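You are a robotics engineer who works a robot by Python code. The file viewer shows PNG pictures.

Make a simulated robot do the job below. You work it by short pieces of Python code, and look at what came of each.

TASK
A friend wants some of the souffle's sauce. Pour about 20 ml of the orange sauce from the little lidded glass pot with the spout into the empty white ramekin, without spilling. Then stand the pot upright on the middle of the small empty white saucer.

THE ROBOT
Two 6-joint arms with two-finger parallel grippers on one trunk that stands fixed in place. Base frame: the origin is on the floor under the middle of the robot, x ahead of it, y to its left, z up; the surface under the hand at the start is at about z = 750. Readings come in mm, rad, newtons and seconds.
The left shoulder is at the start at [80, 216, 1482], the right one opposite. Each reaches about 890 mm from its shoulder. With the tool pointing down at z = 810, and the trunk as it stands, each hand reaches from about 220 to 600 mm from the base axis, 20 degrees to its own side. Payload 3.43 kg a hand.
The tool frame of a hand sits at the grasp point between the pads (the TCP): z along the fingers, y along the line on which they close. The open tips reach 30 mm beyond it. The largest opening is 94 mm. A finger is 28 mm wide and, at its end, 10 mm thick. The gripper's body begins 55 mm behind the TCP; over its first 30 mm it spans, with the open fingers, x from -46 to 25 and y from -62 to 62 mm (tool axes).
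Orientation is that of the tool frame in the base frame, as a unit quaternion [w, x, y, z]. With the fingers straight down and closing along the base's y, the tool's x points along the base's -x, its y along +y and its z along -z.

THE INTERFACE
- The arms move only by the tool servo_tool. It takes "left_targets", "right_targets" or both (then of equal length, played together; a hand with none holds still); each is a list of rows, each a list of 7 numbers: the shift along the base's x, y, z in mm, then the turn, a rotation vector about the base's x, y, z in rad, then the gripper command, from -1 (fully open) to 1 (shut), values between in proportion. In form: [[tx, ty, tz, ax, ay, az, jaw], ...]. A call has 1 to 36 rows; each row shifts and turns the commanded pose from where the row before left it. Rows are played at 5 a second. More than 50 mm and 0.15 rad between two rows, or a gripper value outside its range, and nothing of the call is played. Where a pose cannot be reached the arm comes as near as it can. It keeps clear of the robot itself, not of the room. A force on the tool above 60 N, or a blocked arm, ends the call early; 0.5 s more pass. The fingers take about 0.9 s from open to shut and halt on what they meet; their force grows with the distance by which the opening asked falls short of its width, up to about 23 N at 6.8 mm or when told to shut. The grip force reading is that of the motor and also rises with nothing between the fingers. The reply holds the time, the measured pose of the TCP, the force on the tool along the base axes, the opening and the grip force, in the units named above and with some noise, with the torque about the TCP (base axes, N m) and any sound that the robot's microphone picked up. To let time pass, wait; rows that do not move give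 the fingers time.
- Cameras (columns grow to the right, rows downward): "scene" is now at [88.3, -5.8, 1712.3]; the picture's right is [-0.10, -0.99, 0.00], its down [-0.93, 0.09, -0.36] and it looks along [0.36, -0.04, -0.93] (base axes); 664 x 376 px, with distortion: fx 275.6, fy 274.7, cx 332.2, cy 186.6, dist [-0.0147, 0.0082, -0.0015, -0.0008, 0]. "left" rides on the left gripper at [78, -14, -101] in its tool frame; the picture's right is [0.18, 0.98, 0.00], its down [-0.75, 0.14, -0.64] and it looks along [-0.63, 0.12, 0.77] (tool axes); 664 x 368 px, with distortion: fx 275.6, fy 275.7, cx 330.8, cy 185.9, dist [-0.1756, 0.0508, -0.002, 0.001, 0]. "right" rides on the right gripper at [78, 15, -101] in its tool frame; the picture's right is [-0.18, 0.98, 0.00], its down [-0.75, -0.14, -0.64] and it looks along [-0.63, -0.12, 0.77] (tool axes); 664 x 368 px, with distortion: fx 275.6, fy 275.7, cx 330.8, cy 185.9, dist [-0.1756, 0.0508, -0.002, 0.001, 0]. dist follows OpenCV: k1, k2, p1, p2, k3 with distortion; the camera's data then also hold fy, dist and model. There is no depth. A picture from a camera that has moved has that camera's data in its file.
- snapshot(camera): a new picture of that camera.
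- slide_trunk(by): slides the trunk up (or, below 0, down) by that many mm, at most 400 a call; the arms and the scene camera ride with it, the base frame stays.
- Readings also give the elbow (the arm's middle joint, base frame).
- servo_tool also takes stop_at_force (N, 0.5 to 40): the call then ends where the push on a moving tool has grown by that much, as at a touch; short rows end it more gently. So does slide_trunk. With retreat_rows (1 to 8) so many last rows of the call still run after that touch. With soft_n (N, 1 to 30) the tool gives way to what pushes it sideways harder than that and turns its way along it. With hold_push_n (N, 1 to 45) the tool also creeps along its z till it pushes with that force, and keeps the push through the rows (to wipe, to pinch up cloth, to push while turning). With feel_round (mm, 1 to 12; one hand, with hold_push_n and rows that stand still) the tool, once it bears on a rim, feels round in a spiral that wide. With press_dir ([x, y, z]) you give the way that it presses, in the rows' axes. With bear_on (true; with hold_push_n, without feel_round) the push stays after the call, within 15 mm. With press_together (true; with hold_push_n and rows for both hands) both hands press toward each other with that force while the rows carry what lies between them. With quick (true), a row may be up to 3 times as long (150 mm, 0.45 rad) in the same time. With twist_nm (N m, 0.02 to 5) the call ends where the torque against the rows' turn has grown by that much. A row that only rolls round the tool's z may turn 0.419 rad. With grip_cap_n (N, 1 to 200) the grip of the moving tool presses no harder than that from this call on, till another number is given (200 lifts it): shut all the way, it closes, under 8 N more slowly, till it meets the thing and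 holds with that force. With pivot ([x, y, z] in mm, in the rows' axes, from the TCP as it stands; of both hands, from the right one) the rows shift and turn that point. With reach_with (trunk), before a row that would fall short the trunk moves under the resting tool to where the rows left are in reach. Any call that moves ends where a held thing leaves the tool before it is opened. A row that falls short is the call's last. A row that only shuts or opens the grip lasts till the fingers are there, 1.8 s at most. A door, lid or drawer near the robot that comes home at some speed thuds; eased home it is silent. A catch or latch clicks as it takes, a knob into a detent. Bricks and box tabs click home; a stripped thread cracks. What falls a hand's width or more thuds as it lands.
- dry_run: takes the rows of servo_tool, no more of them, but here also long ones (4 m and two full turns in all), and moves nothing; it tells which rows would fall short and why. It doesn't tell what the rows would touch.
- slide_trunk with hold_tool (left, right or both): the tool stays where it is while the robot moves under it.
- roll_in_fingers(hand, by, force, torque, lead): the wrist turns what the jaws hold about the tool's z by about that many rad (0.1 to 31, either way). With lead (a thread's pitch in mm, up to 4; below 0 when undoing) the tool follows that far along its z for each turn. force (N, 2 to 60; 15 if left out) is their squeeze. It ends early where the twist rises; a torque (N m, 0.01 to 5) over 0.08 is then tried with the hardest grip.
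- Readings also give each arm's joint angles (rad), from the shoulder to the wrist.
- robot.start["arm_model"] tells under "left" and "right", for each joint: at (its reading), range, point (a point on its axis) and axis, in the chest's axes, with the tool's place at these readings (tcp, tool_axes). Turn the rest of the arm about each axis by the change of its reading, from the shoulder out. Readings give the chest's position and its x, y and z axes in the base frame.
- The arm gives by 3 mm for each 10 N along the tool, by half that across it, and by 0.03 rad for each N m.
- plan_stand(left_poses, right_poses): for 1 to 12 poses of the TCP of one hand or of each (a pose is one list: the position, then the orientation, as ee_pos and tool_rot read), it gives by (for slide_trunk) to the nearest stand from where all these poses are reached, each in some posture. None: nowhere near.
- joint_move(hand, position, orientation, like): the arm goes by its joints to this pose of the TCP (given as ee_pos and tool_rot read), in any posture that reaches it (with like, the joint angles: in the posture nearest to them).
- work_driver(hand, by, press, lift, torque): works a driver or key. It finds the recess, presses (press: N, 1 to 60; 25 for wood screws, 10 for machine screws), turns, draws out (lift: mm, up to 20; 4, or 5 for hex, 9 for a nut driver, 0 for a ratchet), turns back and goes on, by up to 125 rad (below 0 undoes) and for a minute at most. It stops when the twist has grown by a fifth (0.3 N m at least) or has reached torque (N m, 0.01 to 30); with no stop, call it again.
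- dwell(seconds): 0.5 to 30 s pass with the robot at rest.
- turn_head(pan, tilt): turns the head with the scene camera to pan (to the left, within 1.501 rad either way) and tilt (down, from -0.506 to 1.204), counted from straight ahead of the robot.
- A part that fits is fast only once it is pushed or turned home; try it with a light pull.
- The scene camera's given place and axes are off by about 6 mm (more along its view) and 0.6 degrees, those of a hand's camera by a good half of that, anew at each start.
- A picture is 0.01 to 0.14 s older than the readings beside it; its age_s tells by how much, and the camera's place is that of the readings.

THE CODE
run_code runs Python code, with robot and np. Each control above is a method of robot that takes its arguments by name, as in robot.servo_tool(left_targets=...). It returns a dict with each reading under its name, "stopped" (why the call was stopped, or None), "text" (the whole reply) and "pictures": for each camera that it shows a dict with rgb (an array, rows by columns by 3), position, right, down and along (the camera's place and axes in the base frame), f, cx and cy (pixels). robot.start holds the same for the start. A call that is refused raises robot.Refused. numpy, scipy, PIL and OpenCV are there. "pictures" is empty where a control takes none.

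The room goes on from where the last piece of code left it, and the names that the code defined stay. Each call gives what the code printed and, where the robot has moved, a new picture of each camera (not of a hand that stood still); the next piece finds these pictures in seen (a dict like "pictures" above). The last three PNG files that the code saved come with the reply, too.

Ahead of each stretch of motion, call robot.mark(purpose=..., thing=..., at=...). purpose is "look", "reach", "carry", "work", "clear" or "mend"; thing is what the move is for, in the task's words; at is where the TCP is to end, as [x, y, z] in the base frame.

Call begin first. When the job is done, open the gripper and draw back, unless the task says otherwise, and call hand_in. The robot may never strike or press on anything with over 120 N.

Request:
begin()

```text
The code runs in /workdir/runs/start0.
time_s: 0.0
left_ee_pos: [485.2, 531.4, 1074.9]
left_tool_rot: [0.0, 0.0, 1.0, 0.0]
left_contact_force: [0.3, 0.3, -0.3]
left_wrist_torque: [-0.02, 0.0, -0.04]
left_finger_gap: 94.1
left_finger_force: 0.1
left_joint angles: [0.661, 0.51, 0.0, 1.485, 0.0, -1.995, -0.661]
left_elbow: [246.1, 341.8, 1185.0]
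right_ee_pos: [592.4, -267.2, 1072.7]
right_tool_rot: [0.0, 0.0, 1.0, 0.0]
right_contact_force: [0.7, -0.3, -0.3]
right_wrist_torque: [0.01, 0.01, -0.02]
right_finger_gap: 94.2
right_finger_force: 0.1
right_joint angles: [0.098, 0.51, 0.0, 1.478, 0.0, -1.988, -0.098]
right_elbow: [288.0, -237.4, 1181.5]
trunk travel left (down, up): [-813.0, 27.0]
chest position: [0.5, 0.1, 1481.9]
chest axes: [[1.0, 0.0, -0.0003], [0.0, 1.0, -0.0001], [0.0003, 0.0001, 1.0]]
head pan, tilt: [-0.101, 1.199]
at 0 s; pictures: scene, right, left
```

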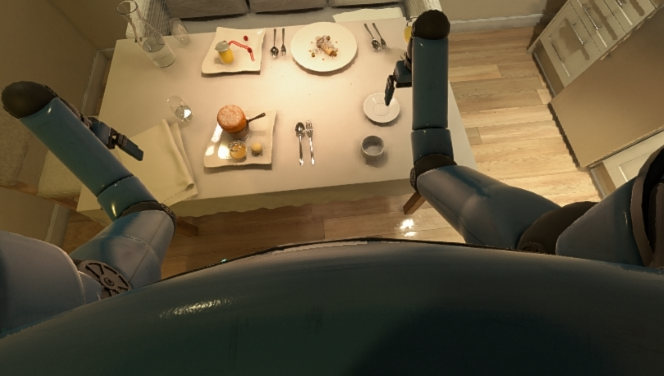

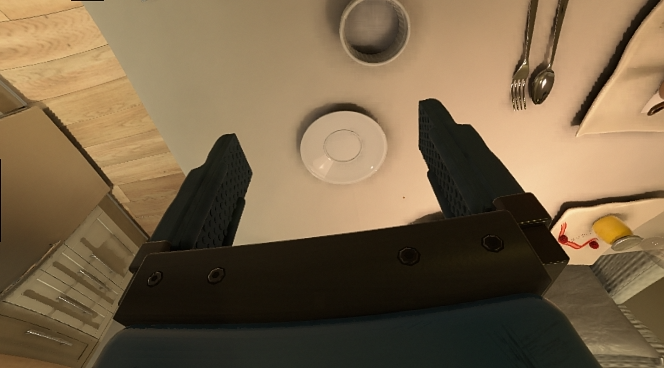

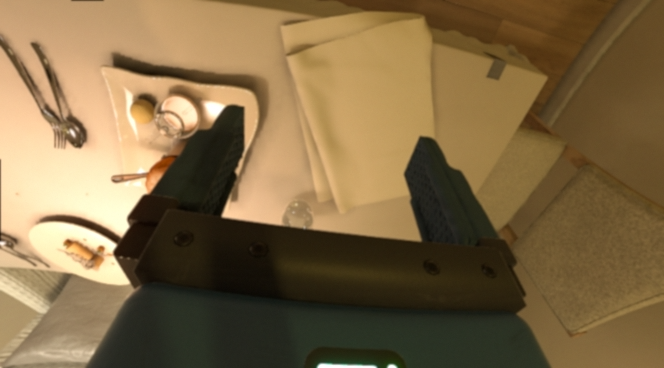

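```python
from PIL import Image
import cv2
P=robot.start['pictures']
for k,v in P.items():
    print(k,{a:b for a,b in v.items() if a!='rgb'})
def crop(pic,box,s,name):
    im=Image.fromarray(pic['rgb'].astype('uint8')).crop(box)
    im=im.resize((im.width*s,im.height*s),Image.BICUBIC); im.save(name)
crop(P['scene'],(190,10,420,180),5,'a.png')
crop(P['left'],(90,50,270,210),6,'b.png')
crop(P['right'],(540,180,664,290),8,'c.png')
print(robot.start.keys())
print(robot.start['arm_model'])
```

```text
scene {'position': array([  88.3,   -5.8, 1712.3]), 'right': array([-1.007e-01, -9.949e-01,  1.000e-04]), 'down': array([-0.9273,  0.0938, -0.3624]), 'along': array([ 0.3606, -0.0366, -0.932 ]), 'f': 275.6, 'cx': 332.2, 'cy': 186.6, 'fy': 274.7, 'dist': array([-0.0147,  0.0082, -0.0015, -0.0008,  0.    ]), 'model': 'radial', 'age_s': 0.035}
right {'position': array([ 514.4, -249. , 1174.8]), 'right': array([ 1.834e-01,  9.830e-01, -2.000e-04]), 'down': array([ 0.7534, -0.1404,  0.6424]), 'along': array([ 0.6315, -0.1179, -0.7664]), 'f': 275.6, 'cx': 330.8, 'cy': 185.9, 'fy': 275.7, 'dist': array([-0.1756,  0.0508, -0.002 ,  0.001 ,  0.    ]), 'model': 'radial', 'age_s': 0.024}
left {'position': array([ 408.3,  518. , 1173.4]), 'right': array([-1.843e-01,  9.829e-01, -2.000e-04]), 'down': array([0.7542, 0.1415, 0.6413]), 'along': array([ 0.6303,  0.1181, -0.7673]), 'f': 275.6, 'cx': 330.8, 'cy': 185.9, 'fy': 275.7, 'dist': array([-0.1756,  0.0508, -0.002 ,  0.001 ,  0.    ]), 'model': 'radial', 'age_s': 0.02}
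dict_keys(['stopped', 'text', 'time_s', 'left_ee_pos', 'left_tool_rot', 'left_contact_force', 'left_wrist_torque', 'left_finger_gap', 'left_finger_force', 'left_joint angles', 'left_elbow', 'right_ee_pos', 'right_tool_rot', 'right_contact_force', 'right_wrist_torque', 'right_finger_gap', 'right_finger_force', 'right_joint angles', 'right_elbow', 'trunk travel left (down, up)', 'chest position', 'chest axes', 'head pan, tilt', 'pictures', 'arm_model'])
{'left': {'at': [0.66148, 0.50999, 0.0, 1.48493, 0.0, -1.99474, -0.66148], 'range': [[-1.8675, 1.8675], [-1.15192, 2.16421], [0.0, 0.0], [0.03491, 2.56563], [-2.86234, 2.86234], [-2.00713, 2.00713], [-3.00197, 3.00197]], 'point': [[79.6, 215.5, 102.1], [79.6, 215.5, 0.2], [121.5, 248.2, -94.6], [244.8, 344.1, -298.0], [329.9, 410.4, -289.9], [485.1, 531.3, -201.0], [485.1, 531.3, -271.0]], 'axis': [[-0.0003, -0.0001, 1.0], [0.6144, -0.789, 0.0001], [0.0, 0.0, 0.0], [0.6144, -0.789, 0.0001], [-0.719, -0.5599, -0.4117], [0.6144, -0.789, 0.0001], [-0.0003, -0.0001, 1.0]], 'slides': [False, False, False, False, False, False, False], 'tcp': [485.2, 531.3, -406.0], 'tool_axes': [[-1.0, 0.0, -0.0003], [0.0, 1.0, 0.0001], [0.0003, 0.0001, -1.0]]}, 'right': {'at': [0.09826, 0.50999, 0.0, 1.47794, -0.00017, -1.98793, -0.09826], 'range': [[-1.8675, 1.8675], [-1.15192, 2.16421], [0.0, 0.0], [0.03491, 2.56563], [-2.86234, 2.86234], [-2.00713, 2.00713], [-3.00197, 3.00197]], 'point': [[79.6, -215.7, 102.1], [79.6, -215.7, 0.2], [132.4, -220.9, -94.7], [287.9, -236.2, -298.0], [395.3, -246.8, -290.6], [591.7, -266.2, -203.1], [591.7, -266.2, -273.1]], 'axis': [[0.0003, 0.0001, -1.0], [-0.0982, -0.9952, -0.0001], [0.0, 0.0, 0.0], [-0.0982, -0.9952, -0.0001], [0.9097, -0.0898, 0.4054], [-0.0982, -0.9952, 0.0], [0.0002, 0.0, -1.0]], 'slides':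 [False, False, False, False, False, False, False], 'tcp': [591.8, -266.2, -408.1], 'tool_axes': [[-1.0, 0.0001, -0.0002], [0.0001, 1.0, 0.0], [0.0002, 0.0, -1.0]]}}
at 0 s; pictures: a.png, b.png, c.png
```

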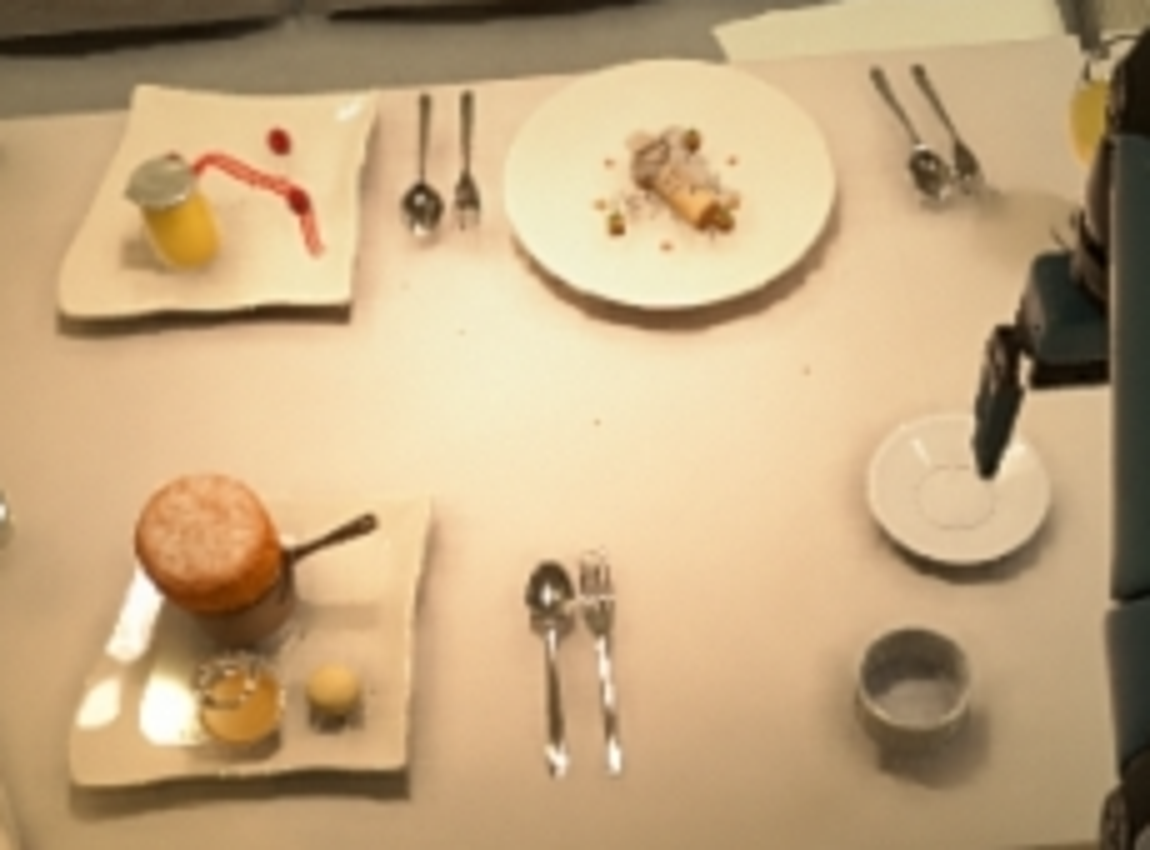

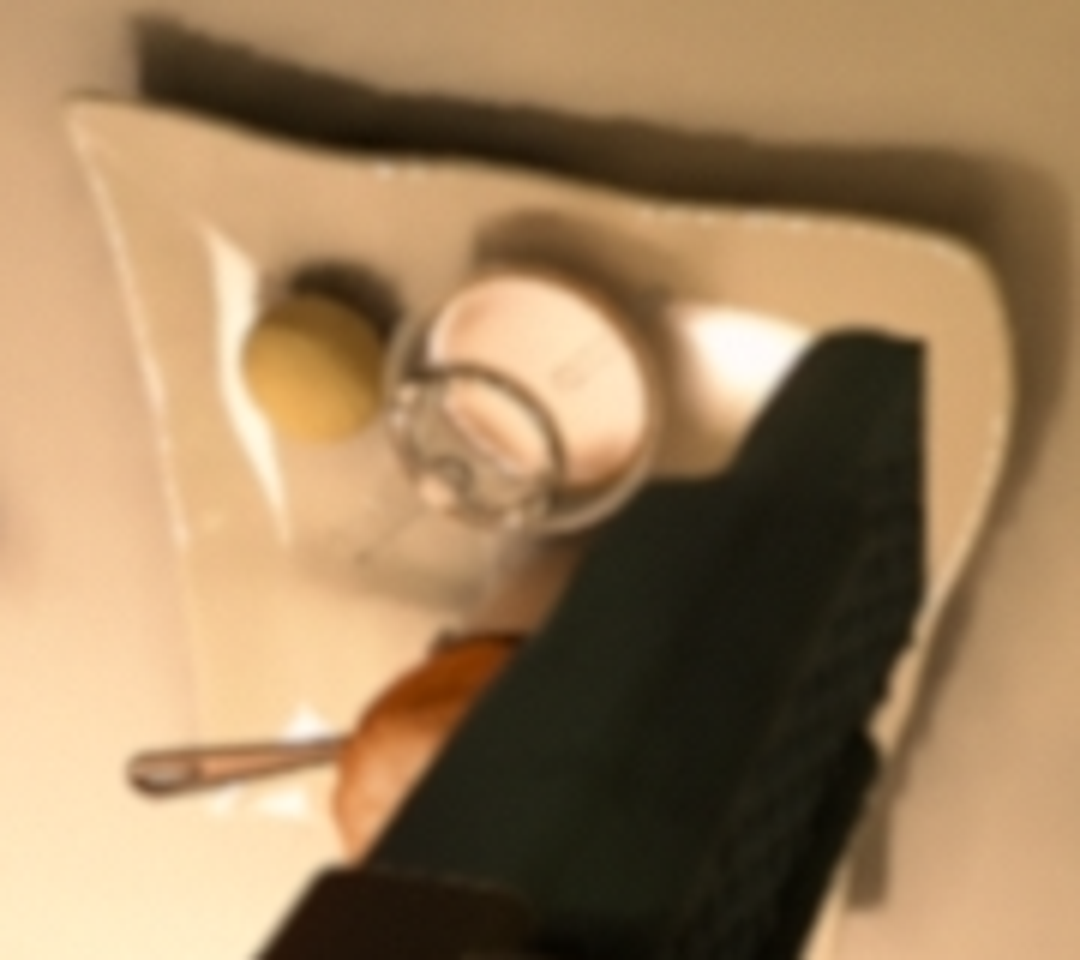

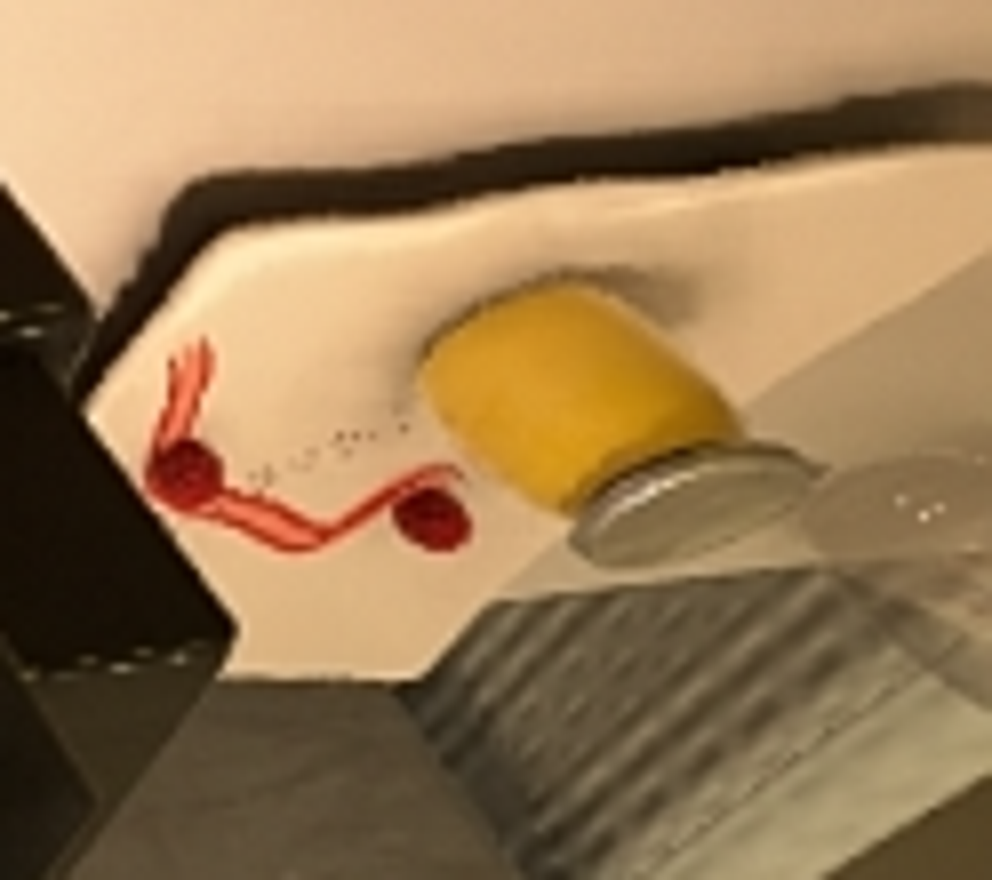

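```python
from scipy.spatial.transform import Rotation as R
np.set_printoptions(precision=3,suppress=True,linewidth=160)
def Kof(p): return np.array([[p['f'],0,p['cx']],[0,p.get('fy',p['f']),p['cy']],[0,0,1.]])
def ray(p,u,v):
    xy=cv2.undistortPointsIter(np.array([[[u,v]]],float),Kof(p),np.array(p['dist'],float),None,None,(3,100,1e-9))[0,0]
    d=xy[0]*np.array(p['right'])+xy[1]*np.array(p['down'])+np.array(p['along'])
    return np.array(p['position'],float),d/np.linalg.norm(d)
def hit(p,u,v,z):
    o,d=ray(p,u,v); return o+d*(z-o[2])/d[2]
def proj(p,X):
    X=np.atleast_2d(np.array(X,float))-np.array(p['position'])
    C=np.stack([X@np.array(p['right']),X@np.array(p['down']),X@np.array(p['along'])],1)
    return cv2.projectPoints(C,np.zeros(3),np.zeros(3),Kof(p),np.array(p['dist'],float))[0][:,0]
def tri(obs):
    A=np.zeros((3,3));b=np.zeros(3);rs=[]
    for p,u,v in obs:
        o,d=ray(p,u,v);M=np.eye(3)-np.outer(d,d);A+=M;b+=M@o;rs.append((o,M))
    X=np.linalg.solve(A,b)
    return X,[round(float(np.linalg.norm(M@(X-o))),1) for o,M in rs]
def avg(cam,n=8):
    ims=[]
    for i in range(n):
        r=robot.snapshot(camera=cam); p=r['pictures'][cam]; ims.append(p['rgb'].astype(float))
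    q=dict(p); q['rgb']=np.mean(ims,0); return q
def crop(pic,box,s,name,gamma=1.0):
    a=(255*(np.clip(pic['rgb'],0,255)/255.)**gamma).astype('uint8')
    im=Image.fromarray(a).crop(box)
    im=im.resize((im.width*s,im.height*s),Image.LANCZOS); im.save(name)
S0=avg('scene');L0=avg('left');R0=avg('right')
crop(S0,(200,95,285,175),12,'a.png')
crop(L0,(120,75,220,175),10,'b.png',1.3)
crop(R0,(280,0,430,195),5,'c.png')
print('lid knob',tri([(S0,235,146),(L0,162.7,130)]))
print('ball',tri([(S0,256,147.5),(L0,142,111)]))
print('saucer',tri([(S0,380.6,108.7),(R0,342.5,145)]))
print('ramekin top',tri([(S0,372.5,145.5),(R0,375,30)]))
print('pan handle',tri([(S0,264,114),(L0,113,178.5)]))
```

```text
lid knob (array([633.739, 300.399, 819.601]), [3.2, 3.2])
ball (array([641.752, 235.017, 769.303]), [3.3, 3.3])
saucer (array([ 753.189, -271.197,  793.998]), [5.5, 5.5])
ramekin top (array([ 580.825, -206.665,  818.127]), [1.5, 1.5])
pan handle (array([747.69 , 187.744, 832.719]), [3.1, 3.1])
at 0 s; pictures: a.png, b.png, c.png
```

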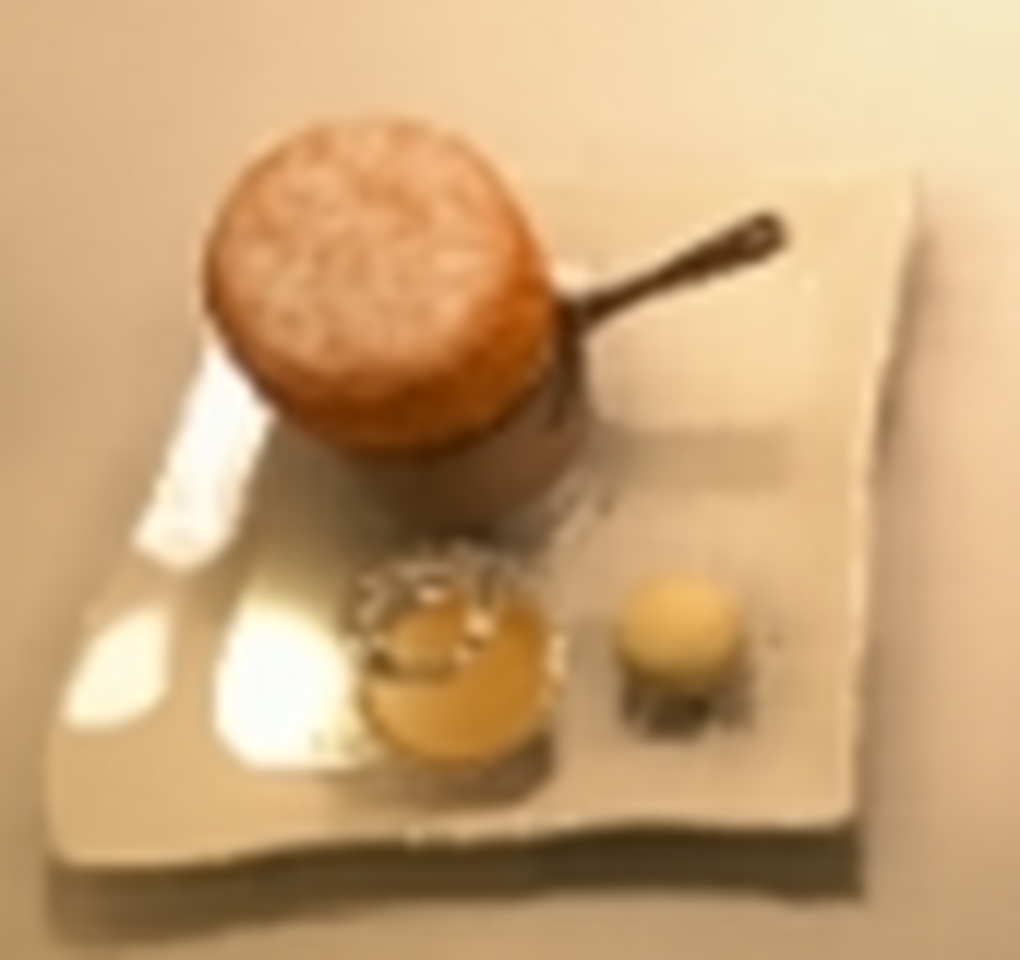

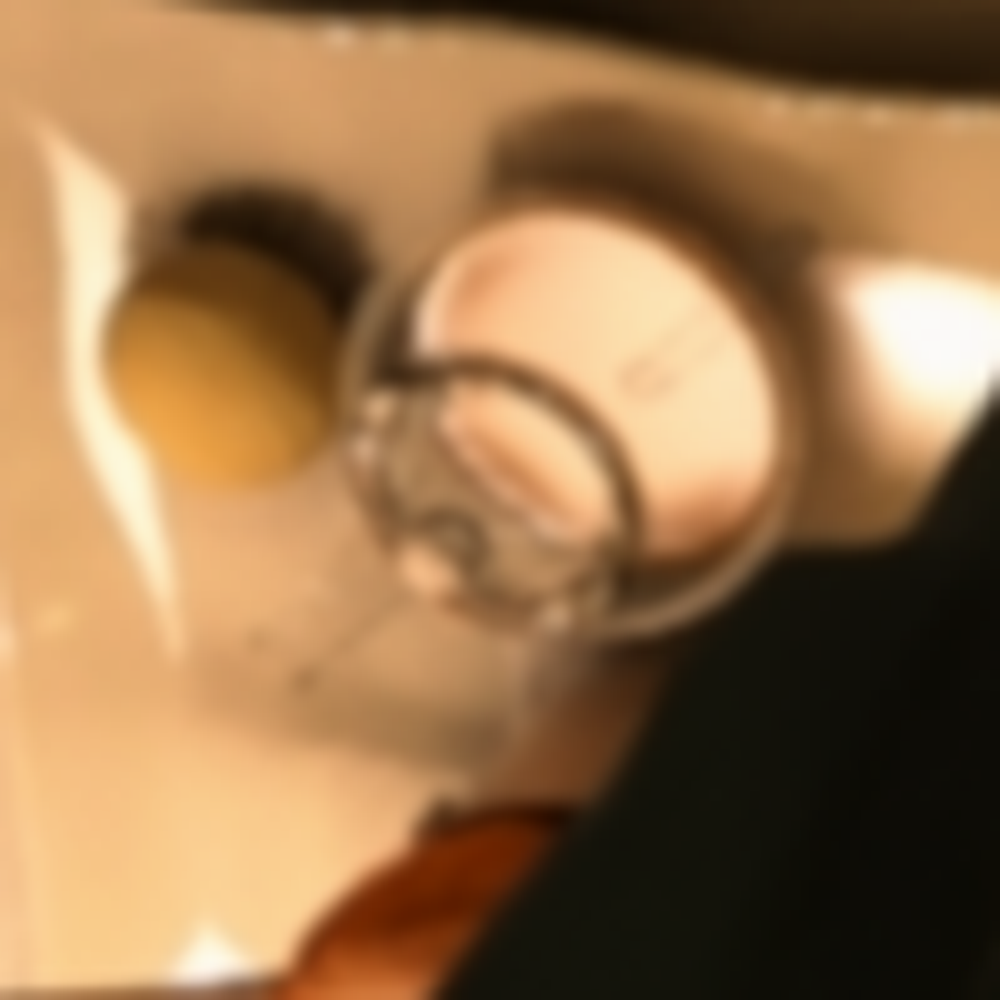

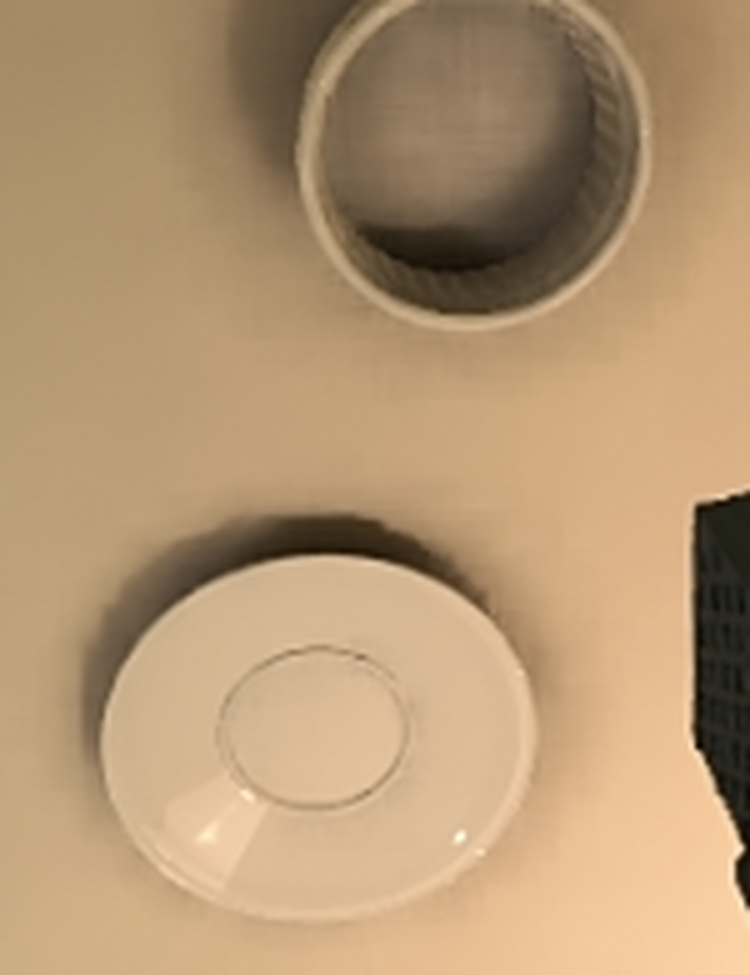

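```python
print('spout?',tri([(S0,226.2,156.2),(L0,184.0,112.3)]))
for z in (750,755,760,770): print(z,'saucer',hit(R0,342.3,145.2,z),hit(S0,380.5,108.7,z))
for z in (790,800,810): print(z,'ram',hit(R0,374.5,30,z),hit(S0,372.3,145.3,z))
def enh(pic,box,s,name,sig=3,k=4):
    a=pic['rgb'].astype(np.float32); b=cv2.GaussianBlur(a,(0,0),sig)
    q=dict(pic); q['rgb']=np.clip(128+k*(a-b),0,255); crop(q,box,s,name)
enh(S0,(215,130,265,170),18,'a.png',2,4)
enh(L0,(130,80,215,165),11,'b.png',3,6)
AM=robot.start['arm_model']
def fk(hand,q,chest_z=1482.):
    m=AM[hand]; Rm=np.eye(3); t=np.zeros(3); pts=[]
    for i in range(7):
        p=np.array(m['point'][i]); a=np.array(m['axis'][i])
        pts.append(Rm@p+t+[0,0,chest_z])
        if np.linalg.norm(a)<.5: continue
        Ri=R.from_rotvec(a/np.linalg.norm(a)*(q[i]-m['at'][i])).as_matrix()
        t=t+Rm@(p-Ri@p); Rm=Rm@Ri
    return Rm@np.array(m['tcp'])+t+[0,0,chest_z], Rm@np.array(m['tool_axes']).T, pts
print(fk('right',[0,1.57,0,0.035,0,0,0]))
r=robot.snapshot(camera='scene'); print(r.keys(), r['text'])
```

```text
spout? (array([602.012, 335.063, 809.766]), [5.1, 5.1])
750 saucer [ 774.546 -276.598  750.   ] [ 791.584 -281.811  750.   ]
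755 saucer [ 771.484 -276.273  755.   ] [ 787.93  -280.377  755.   ]
760 saucer [ 768.422 -275.948  760.   ] [ 784.276 -278.943  760.   ]
770 saucer [ 762.299 -275.299  770.   ] [ 776.967 -276.074  770.   ]
790 ram [ 584.855 -205.141  790.   ] [ 598.429 -211.339  790.   ]
800 ram [ 583.024 -206.281  800.   ] [ 592.898 -209.11   800.   ]
810 ram [ 581.193 -207.421  810.   ] [ 587.367 -206.881  810.   ]
(array([ 965.564, -215.767, 1500.095]), array([[ 0.034,  0.   ,  0.999],
       [ 0.   ,  1.   , -0.   ],
       [-0.999,  0.   ,  0.034]]), [array([  79.6, -215.7, 1584.1]), array([  79.601, -215.703, 1482.2  ]), array([ 188.325, -215.713, 1482.092]), array([ 442.061, -215.716, 1519.016]), array([ 544.932, -215.726, 1485.557]), array([ 760.687, -215.758, 1492.982]), array([ 830.646, -215.762, 1495.377])])
dict_keys(['stopped', 'text', 'taken', 'pictures']) taken
at 0 s; pictures: a.png, b.png
```

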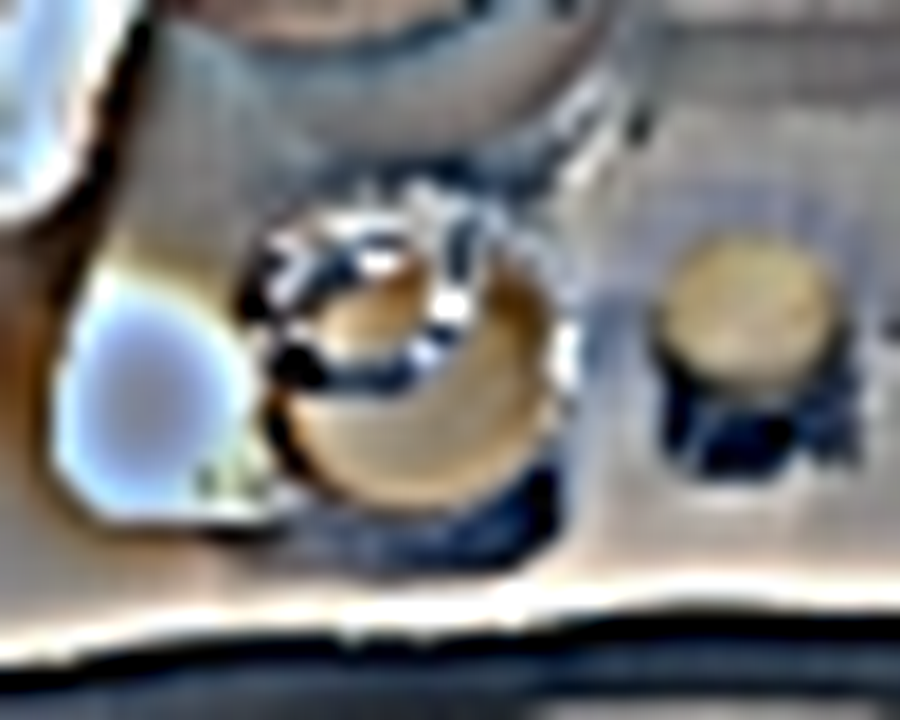

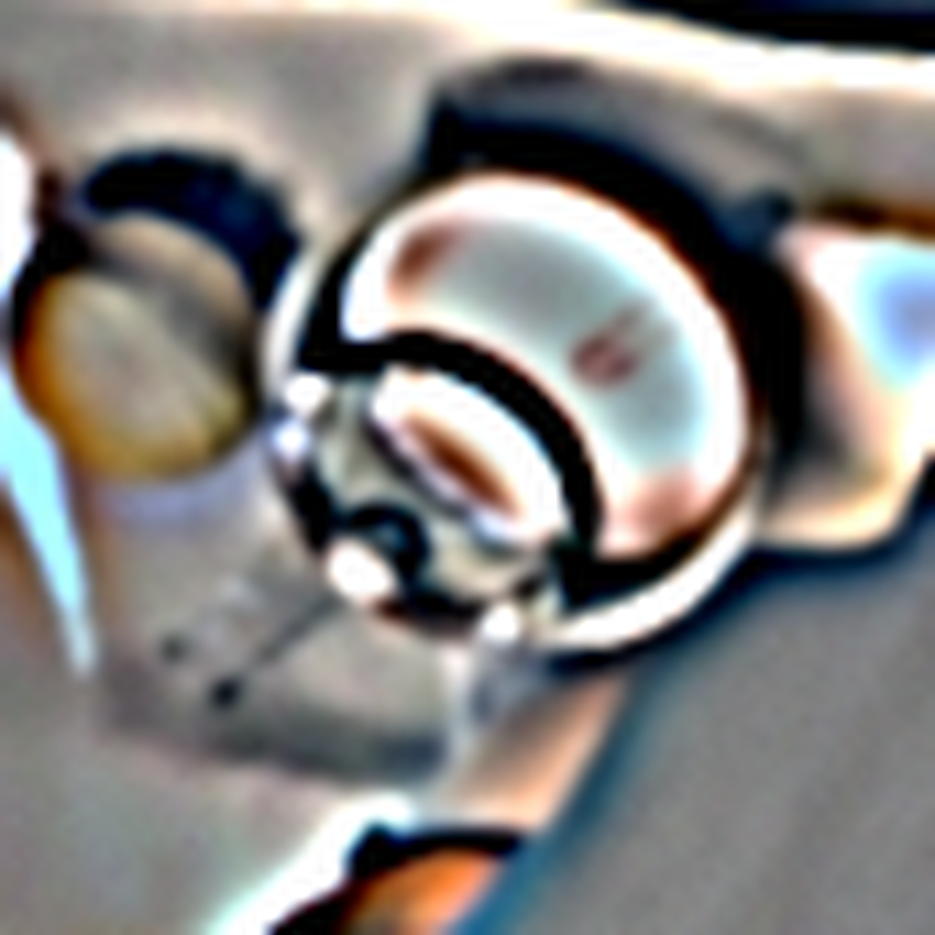

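```python
print('handle tip?',tri([(S0,249.0,135.6),(L0,147.7,140.4)]))
print('lid ring',tri([(S0,234.6,146.5),(L0,169.0,123.5)]))
print('plate corner',tri([(S0,270.5,162.3),(L0,101,66.5)]))
for z in (840,860,880): print('souffle top',hit(S0,229.5,115.5,z),hit(S0,217,117,z),hit(S0,229,126,z))
for n,(u,v) in dict(tl=(77,208),tr=(470,172),glass=(186,113),glasstop=(176,103),carafe=(160,60),napk=(195,195),spoon=(301,165)).items(): print(n,hit(S0,u,v,750))
crop(S0,(60,0,260,230),5,'a.png',0.7)
crop(S0,(330,0,530,230),5,'b.png',0.7)
```

```text
handle tip? (array([679.251, 253.801, 799.032]), [3.1, 3.1])
lid ring (array([633.339, 304.832, 808.036]), [1.5, 1.5])
plate corner (array([572.351, 180.638, 769.055]), [3.0, 3.0])
souffle top [752.437 316.99  840.   ] [750.399 363.777 840.   ] [705.488 317.243 840.   ]
souffle top [737.21  309.589 860.   ] [735.218 355.303 860.   ] [691.337 309.837 860.   ]
souffle top [721.983 302.188 880.   ] [720.038 346.83  880.   ] [677.187 302.43  880.   ]
tl [469.263 891.826 750.   ]
tr [ 466.95  -576.325  750.   ]
glass [852.133 532.553 750.   ]
glasstop [908.385 579.764 750.   ]
carafe [1159.974  677.989  750.   ]
napk [478.058 466.135 750.   ]
spoon [562.112  67.291 750.   ]
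at 0 s; pictures: a.png, b.png
```

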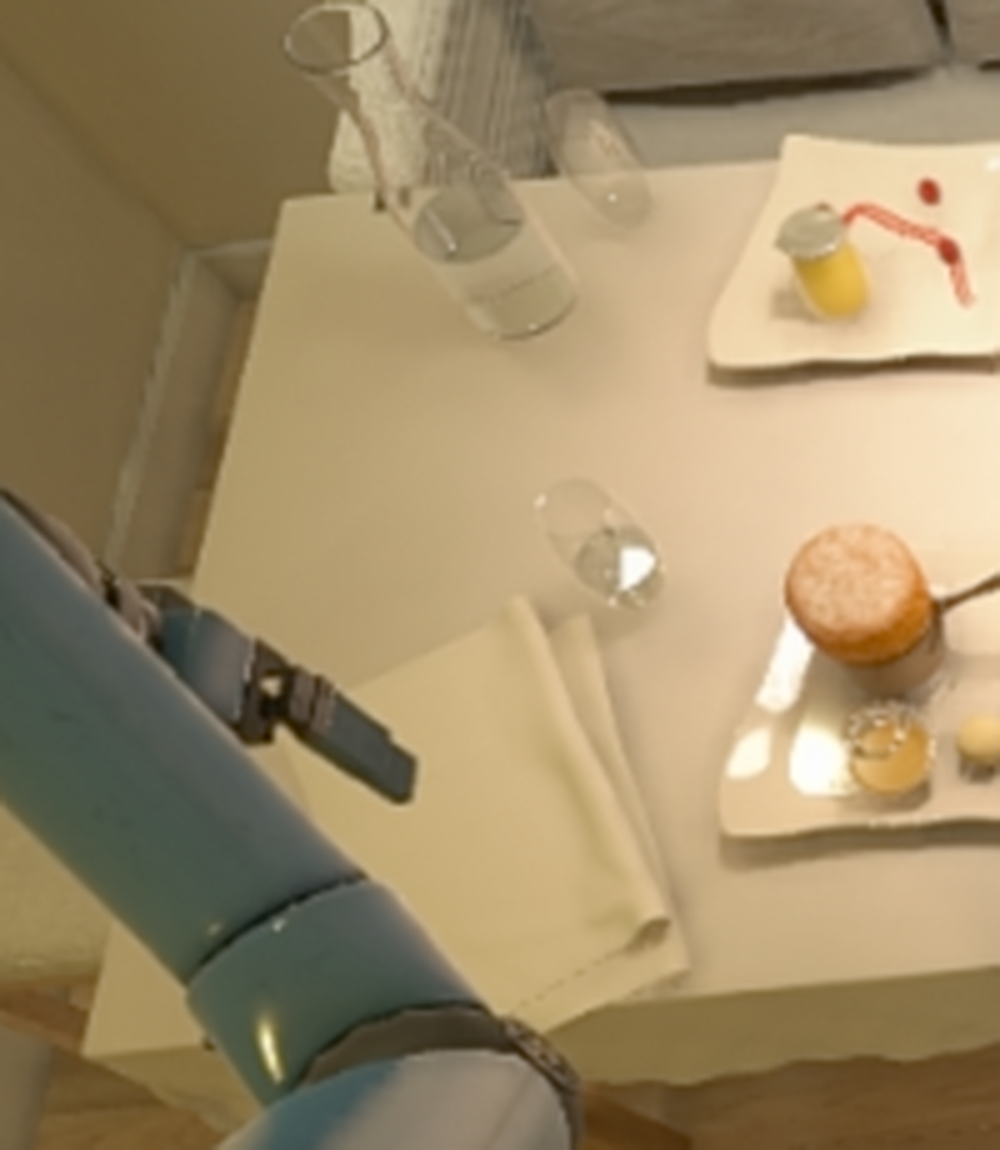

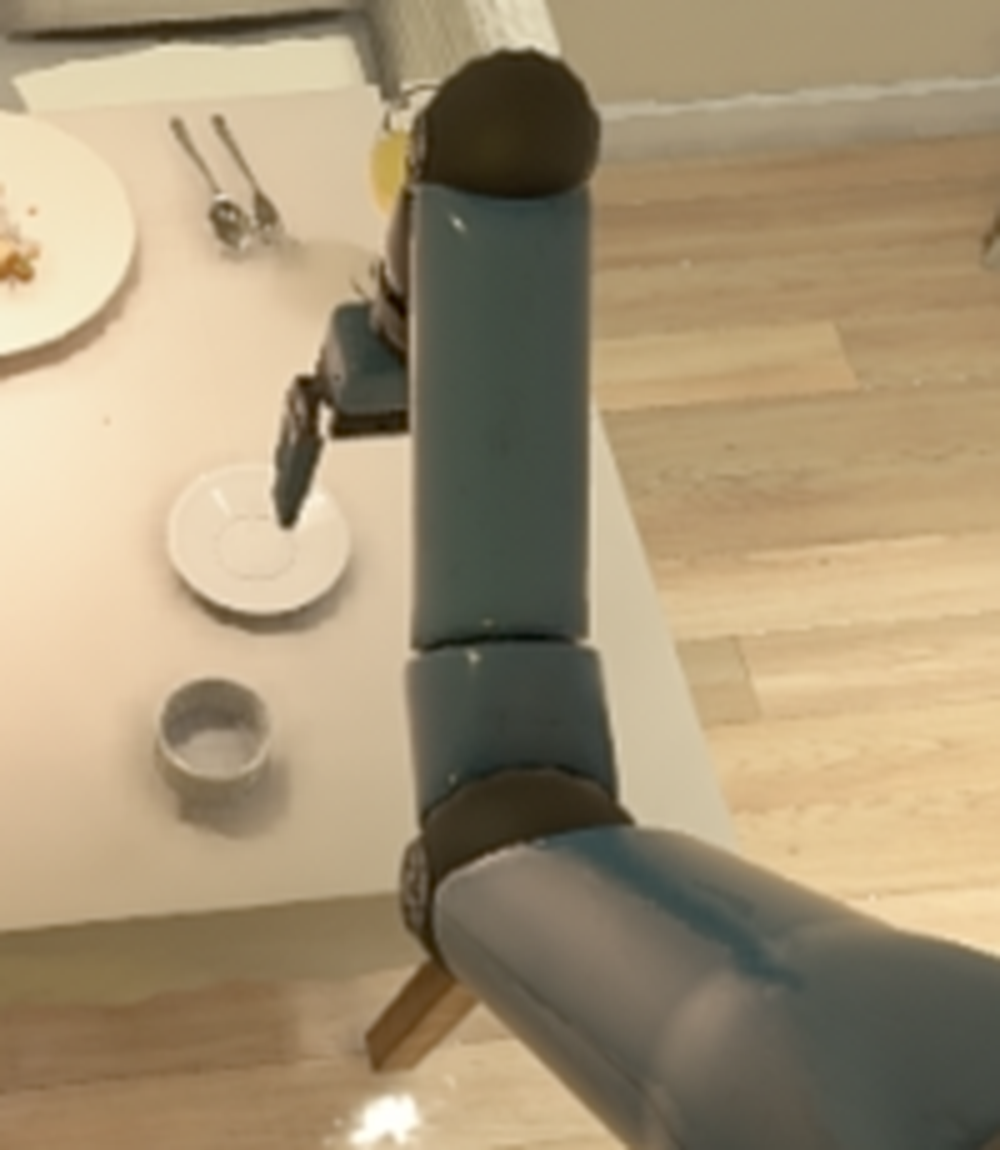

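```python
from scipy.optimize import least_squares
rad=np.radians
def q2R(q): return R.from_quat([q[1],q[2],q[3],q[0]]).as_matrix()
def R2q(M): x,y,z,w=R.from_matrix(M).as_quat(); return [w,x,y,z]
def toolR(az,el,roll=0):
    a,e=rad(az),rad(el)
    z=np.array([np.cos(e)*np.cos(a),np.cos(e)*np.sin(a),-np.sin(e)]); y=np.array([-np.sin(a),np.cos(a),0]); x=np.cross(y,z)
    return np.stack([x,y,z],1)@R.from_rotvec([0,0,rad(roll)]).as_matrix()
idx=[0,1,3,4,5,6]
def ik(hand,p,M,cz,q0):
    rg=np.array(AM[hand]['range'])[idx]
    def full(x): q=np.zeros(7); q[idx]=x; return q
    def f(x):
        pp,MM,_=fk(hand,full(x),cz); return np.r_[pp-p,200*R.from_matrix(MM@M.T).as_rotvec()]
    s=least_squares(f,np.clip(np.array(q0)[idx],rg[:,0]+1e-4,rg[:,1]-1e-4),bounds=(rg[:,0],rg[:,1]))
    return full(s.x),np.linalg.norm(s.fun)
def ease(n):
    t=np.arange(n+1)/n; return 0.5-0.5*np.cos(np.pi*t)
def path(p0,M0,p1,M1,n,via=None):
    s=ease(n); p0=np.array(p0,float);p1=np.array(p1,float)
    cp=[p0]+[np.array(v,float) for v in (via or [])]+[p1]
    from math import comb
    k=len(cp)-1
    rv=R.from_matrix(M1@M0.T).as_rotvec()
    return [(sum(comb(k,i)*u**i*(1-u)**(k-i)*cp[i] for i in range(k+1)),R.from_rotvec(rv*u).as_matrix()@M0) for u in s]
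def rows(ps,j0,j1=None):
    j1=j0 if j1 is None else j1; n=len(ps)-1
    return [[*map(float,ps[i+1][0]-ps[i][0]),*map(float,R.from_matrix(ps[i+1][1]@ps[i][1].T).as_rotvec()),float(j0+(j1-j0)*(i+1)/n)] for i in range(n)]
def chk(hand,ps,cz,q0,every=4):
    q=np.array(q0)
    for i,(p,M) in enumerate(ps):
        q,e=ik(hand,p,M,cz,q)
        if i%every==0 or i==len(ps)-1 or e>1:
            pts=fk(hand,q,cz)[2]; print(i,p.round(),q.round(2),round(e,1),'elb',pts[3].round(),'wr',pts[5].round())
    return q
def campose(hand,p,M):
    pic=P[hand]; p0=np.array(robot.start[hand+'_ee_pos']); M0=q2R(robot.start[hand+'_tool_rot'])
    T=M@M0.T; d={k:v for k,v in pic.items() if k!='rgb'}
    d['position']=p+M@np.array([78,15 if hand=='right' else -14,-101.])
    for k in('right','down','along'): d[k]=T@pic[k]
    return d
st=robot.start
pR0=np.array(st['right_ee_pos']);pL0=np.array(st['left_ee_pos']);M0=q2R(st['right_tool_rot'])
Mg=toolR(43,50,-90); print(Mg)
Hc=np.array([668,266,795.])
SL=-290
pR1=Hc-Mg[:,2]*130
ML1=toolR(5,52,0); pL1=np.array([485,310,850.])
psR=path(pR0,M0,pR1-[0,0,SL],Mg,22); psL=path(pL0,M0,pL1-[0,0,SL],ML1,22)
qR=chk('right',psR,1482,st['right_joint angles']); qL=chk('left',psL,1482,st['left_joint angles'])
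print(ik('right',Hc-Mg[:,2]*15,Mg,1482+SL,qR))
pts=[[634,302,790],[602,335,810],[679,254,799]]
print(proj(campose('right',pR1,Mg),pts),proj(campose('left',pL1,ML1),pts),campose('left',pL1,ML1)['position'])
print(robot.dry_run(left_targets=rows(psL,-1),right_targets=rows(psR,-1))['text'])
```

```text
[[ 0.682 -0.56   0.47 ]
 [-0.731 -0.522  0.438]
 [-0.    -0.643 -0.766]]
0 [ 592. -267. 1073.] [ 0.1   0.51  0.    1.47 -0.   -1.98 -0.1 ] 0.0 elb [ 288. -237. 1184.] wr [ 592. -267. 1278.]
4 [ 594. -229. 1082.] [ 0.02  0.48  0.    1.55 -0.02 -1.97 -0.2 ] 0.0 elb [ 279. -219. 1178.] wr [ 580. -225. 1286.]
8 [ 597. -128. 1105.] [-0.2   0.43  0.    1.69 -0.07 -1.88 -0.48] 0.0 elb [ 262. -180. 1169.] wr [ 546. -124. 1304.]
12 [ 601.    5. 1137.] [-0.43  0.45  0.    1.71 -0.09 -1.71 -0.89] 0.0 elb [ 253. -135. 1172.] wr [ 511.  -17. 1320.]
16 [ 604.  127. 1165.] [-0.59  0.55  0.    1.59 -0.03 -1.52 -1.32] 0.0 elb [ 262.  -94. 1192.] wr [ 502.   65. 1332.]
20 [ 607.  199. 1182.] [-0.65  0.64  0.    1.45  0.05 -1.4  -1.61] 0.0 elb [ 276.  -66. 1214.] wr [ 509.  113. 1340.]
22 [ 607.  209. 1185.] [-0.66  0.66  0.    1.43  0.06 -1.39 -1.65] 0.0 elb [ 278.  -62. 1218.] wr [ 511.  119. 1342.]
0 [ 485.  531. 1075.] [ 0.66  0.51  0.    1.48 -0.   -1.99 -0.66] 0.0 elb [ 245.  344. 1184.] wr [ 485.  531. 1280.]
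4 [ 485.  514. 1080.] [ 0.65  0.46  0.    1.58  0.03 -2.   -0.63] 0.0 elb [ 235.  333. 1174.] wr [ 474.  513. 1285.]
8 [ 485.  467. 1094.] [ 0.6   0.34  0.    1.81  0.11 -1.98 -0.52] 0.0 elb [ 209.  303. 1153.] wr [ 446.  464. 1295.]
12 [ 485.  405. 1112.] [ 0.51  0.19  0.    2.05  0.17 -1.89 -0.38] 0.0 elb [ 172.  267. 1134.] wr [ 409.  400. 1303.]
16 [ 485.  348. 1129.] [ 0.39  0.06  0.    2.22  0.17 -1.76 -0.25] 0.0 elb [ 135.  239. 1123.] wr [ 378.  340. 1304.]
20 [ 485.  314. 1139.] [ 0.3  -0.01  0.    2.31  0.13 -1.66 -0.16] 0.0 elb [ 111.  225. 1119.] wr [ 361.  304. 1302.]
22 [ 485.  310. 1140.] [ 0.29 -0.02  0.    2.32  0.12 -1.64 -0.15] 0.0 elb [ 108.  224. 1119.] wr [ 359.  299. 1302.]
(array([-0.671,  0.868,  0.   ,  0.748,  0.064, -0.92 , -1.67 ]), np.float64(5.596803910489264e-13))
[[343.454 130.375]
 [339.214 179.512]
 [323.679  65.244]] [[295.996 151.228]
 [332.079 167.458]
 [249.882 163.246]] [363.044 285.277 881.567]
every row is in reach
at 0 s; pictures: scene
```

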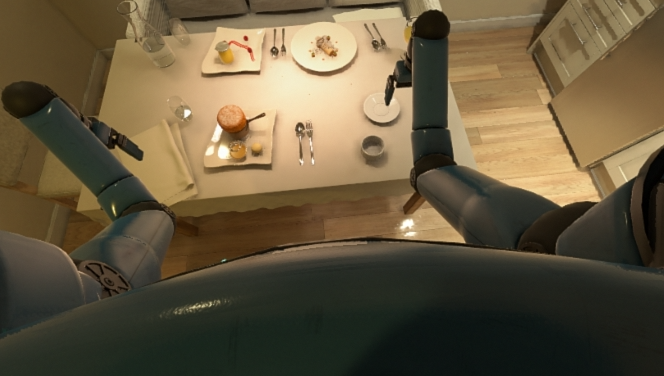

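```python
ML1=toolR(-10,52,0); pL1=np.array([485,330,855.])
psL=path(pL0,M0,pL1-[0,0,SL],ML1,22)
print(proj(campose('left',pL1,ML1),pts))
robot.mark(purpose='reach',thing='little lidded glass pot with the spout',at=pR1.tolist())
r=robot.servo_tool(left_targets=rows(psL,-1),right_targets=rows(psR,-1)); print(r['text'])
Ra=avg('right');La=avg('left');Sa=avg('scene')
if r['stopped'] is None and np.linalg.norm(np.array(r['left_ee_pos'])-psL[-1][0])<8 and np.linalg.norm(np.array(r['right_ee_pos'])-psR[-1][0])<8:
    r=robot.slide_trunk(by=SL); print(r['text'])
    R1=avg('right');L1=avg('left');S1=avg('scene')
    crop(R1,(250,30,440,220),6,'a.png'); crop(L1,(240,90,420,230),6,'b.png'); crop(Sa,(300,0,500,200),5,'c.png')
```

```text
[[314.764 150.722]
 [344.72  162.702]
 [278.052 166.724]]
Traceback (most recent call last):
  File "code6", line 6, in <module>
    r=robot.servo_tool(left_targets=rows(psL,-1),right_targets=rows(psR,-1)); print(r['text'])
Refused: row 9 steps farther than a row can; nothing moved
at 0 s; pictures: scene
```

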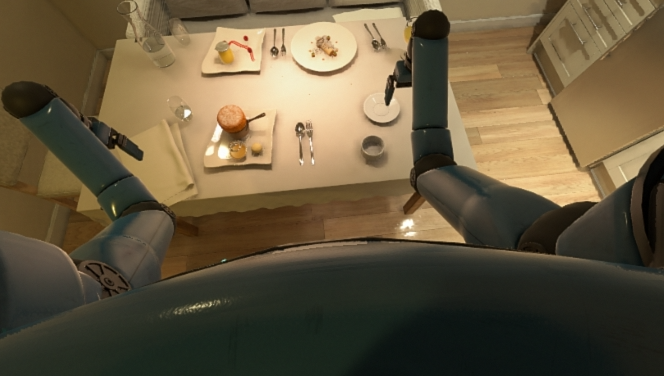

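```python
psR=path(pR0,M0,pR1-[0,0,SL],Mg,28); psL=path(pL0,M0,pL1-[0,0,SL],ML1,28)
def mx(rw): a=np.array(rw); return np.linalg.norm(a[:,:3],axis=1).max(),np.linalg.norm(a[:,3:6],axis=1).max()
print(mx(rows(psR,-1)))
r=robot.servo_tool(left_targets=rows(psL,-1),right_targets=rows(psR,-1)); print(r['text'])
Ra=avg('right');La=avg('left');Sa=avg('scene')
if r['stopped'] is None and np.linalg.norm(np.array(r['left_ee_pos'])-psL[-1][0])<8 and np.linalg.norm(np.array(r['right_ee_pos'])-psR[-1][0])<8:
    r=robot.slide_trunk(by=SL); print(r['text'])
    R1=avg('right');L1=avg('left');S1=avg('scene')
    crop(R1,(250,30,440,220),6,'a.png'); crop(L1,(240,90,420,230),6,'b.png'); crop(Sa,(300,0,500,200),5,'c.png')
```

```text
(np.float64(27.397275187180917), np.float64(0.1328706473387372))
time_s: 5.9
left_ee_pos: [486.9, 330.0, 1145.1]
left_tool_rot: [0.323, 0.08, 0.943, -0.029]
left_contact_force: [-0.2, 0.0, 0.6]
left_wrist_torque: [-0.01, -0.02, 0.0]
left_finger_gap: 94.1
left_finger_force: 0.2
left_joint angles: [0.449, 0.044, 0.0, 2.264, 0.368, -1.733, -0.45]
left_elbow: [125.9, 241.9, 1118.6]
right_ee_pos: [607.0, 210.3, 1185.4]
right_tool_rot: [-0.313, 0.862, -0.375, 0.134]
right_contact_force: [-0.5, 0.7, -0.5]
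right_wrist_torque: [0.0, 0.0, 0.0]
right_finger_gap: 94.2
right_finger_force: 0.0
right_joint angles: [-0.661, 0.661, 0.0, 1.422, 0.061, -1.393, -1.649]
right_elbow: [278.9, -60.9, 1217.7]
left joints allow a turn about the tool's z of: [2.443, -3.316]
right joints allow a turn about the tool's z of: [4.538, -1.222]
trunk travel left (down, up): [-813.0, 27.0]
chest position: [0.4, 0.3, 1481.9]
chest axes: [[1.0, 0.0, -0.0002], [0.0, 1.0, -0.0002], [0.0002, 0.0002, 1.0]]
head pan, tilt: [-0.101, 1.199]
time_s: 10.0
left_ee_pos: [485.7, 328.2, 855.7]
left_tool_rot: [0.323, 0.08, 0.943, -0.029]
left_contact_force: [0.6, 0.4, -0.6]
left_wrist_torque: [0.01, -0.02, -0.01]
left_finger_gap: 94.1
left_finger_force: 0.2
left_joint angles: [0.449, 0.045, 0.0, 2.265, 0.37, -1.735, -0.449]
left_elbow: [128.1, 240.5, 833.2]
right_ee_pos: [607.8, 209.4, 894.8]
right_tool_rot: [-0.314, 0.861, -0.376, 0.135]
right_contact_force: [0.4, 0.6, -0.9]
right_wrist_torque: [-0.01, -0.02, 0.01]
right_finger_gap: 94.2
right_finger_force: 0.0
right_joint angles: [-0.661, 0.661, 0.0, 1.424, 0.063, -1.393, -1.648]
right_elbow: [279.1, -60.8, 927.4]
trunk travel left (down, up): [-523.0, 317.0]
chest position: [-0.1, -0.2, 1191.5]
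chest axes: [[1.0, 0.0, 0.0], [0.0, 1.0, 0.0], [0.0, 0.0, 1.0]]
head pan, tilt: [-0.101, 1.199]
at 10 s; pictures: scene, right, left, a.png, b.png, c.png
```

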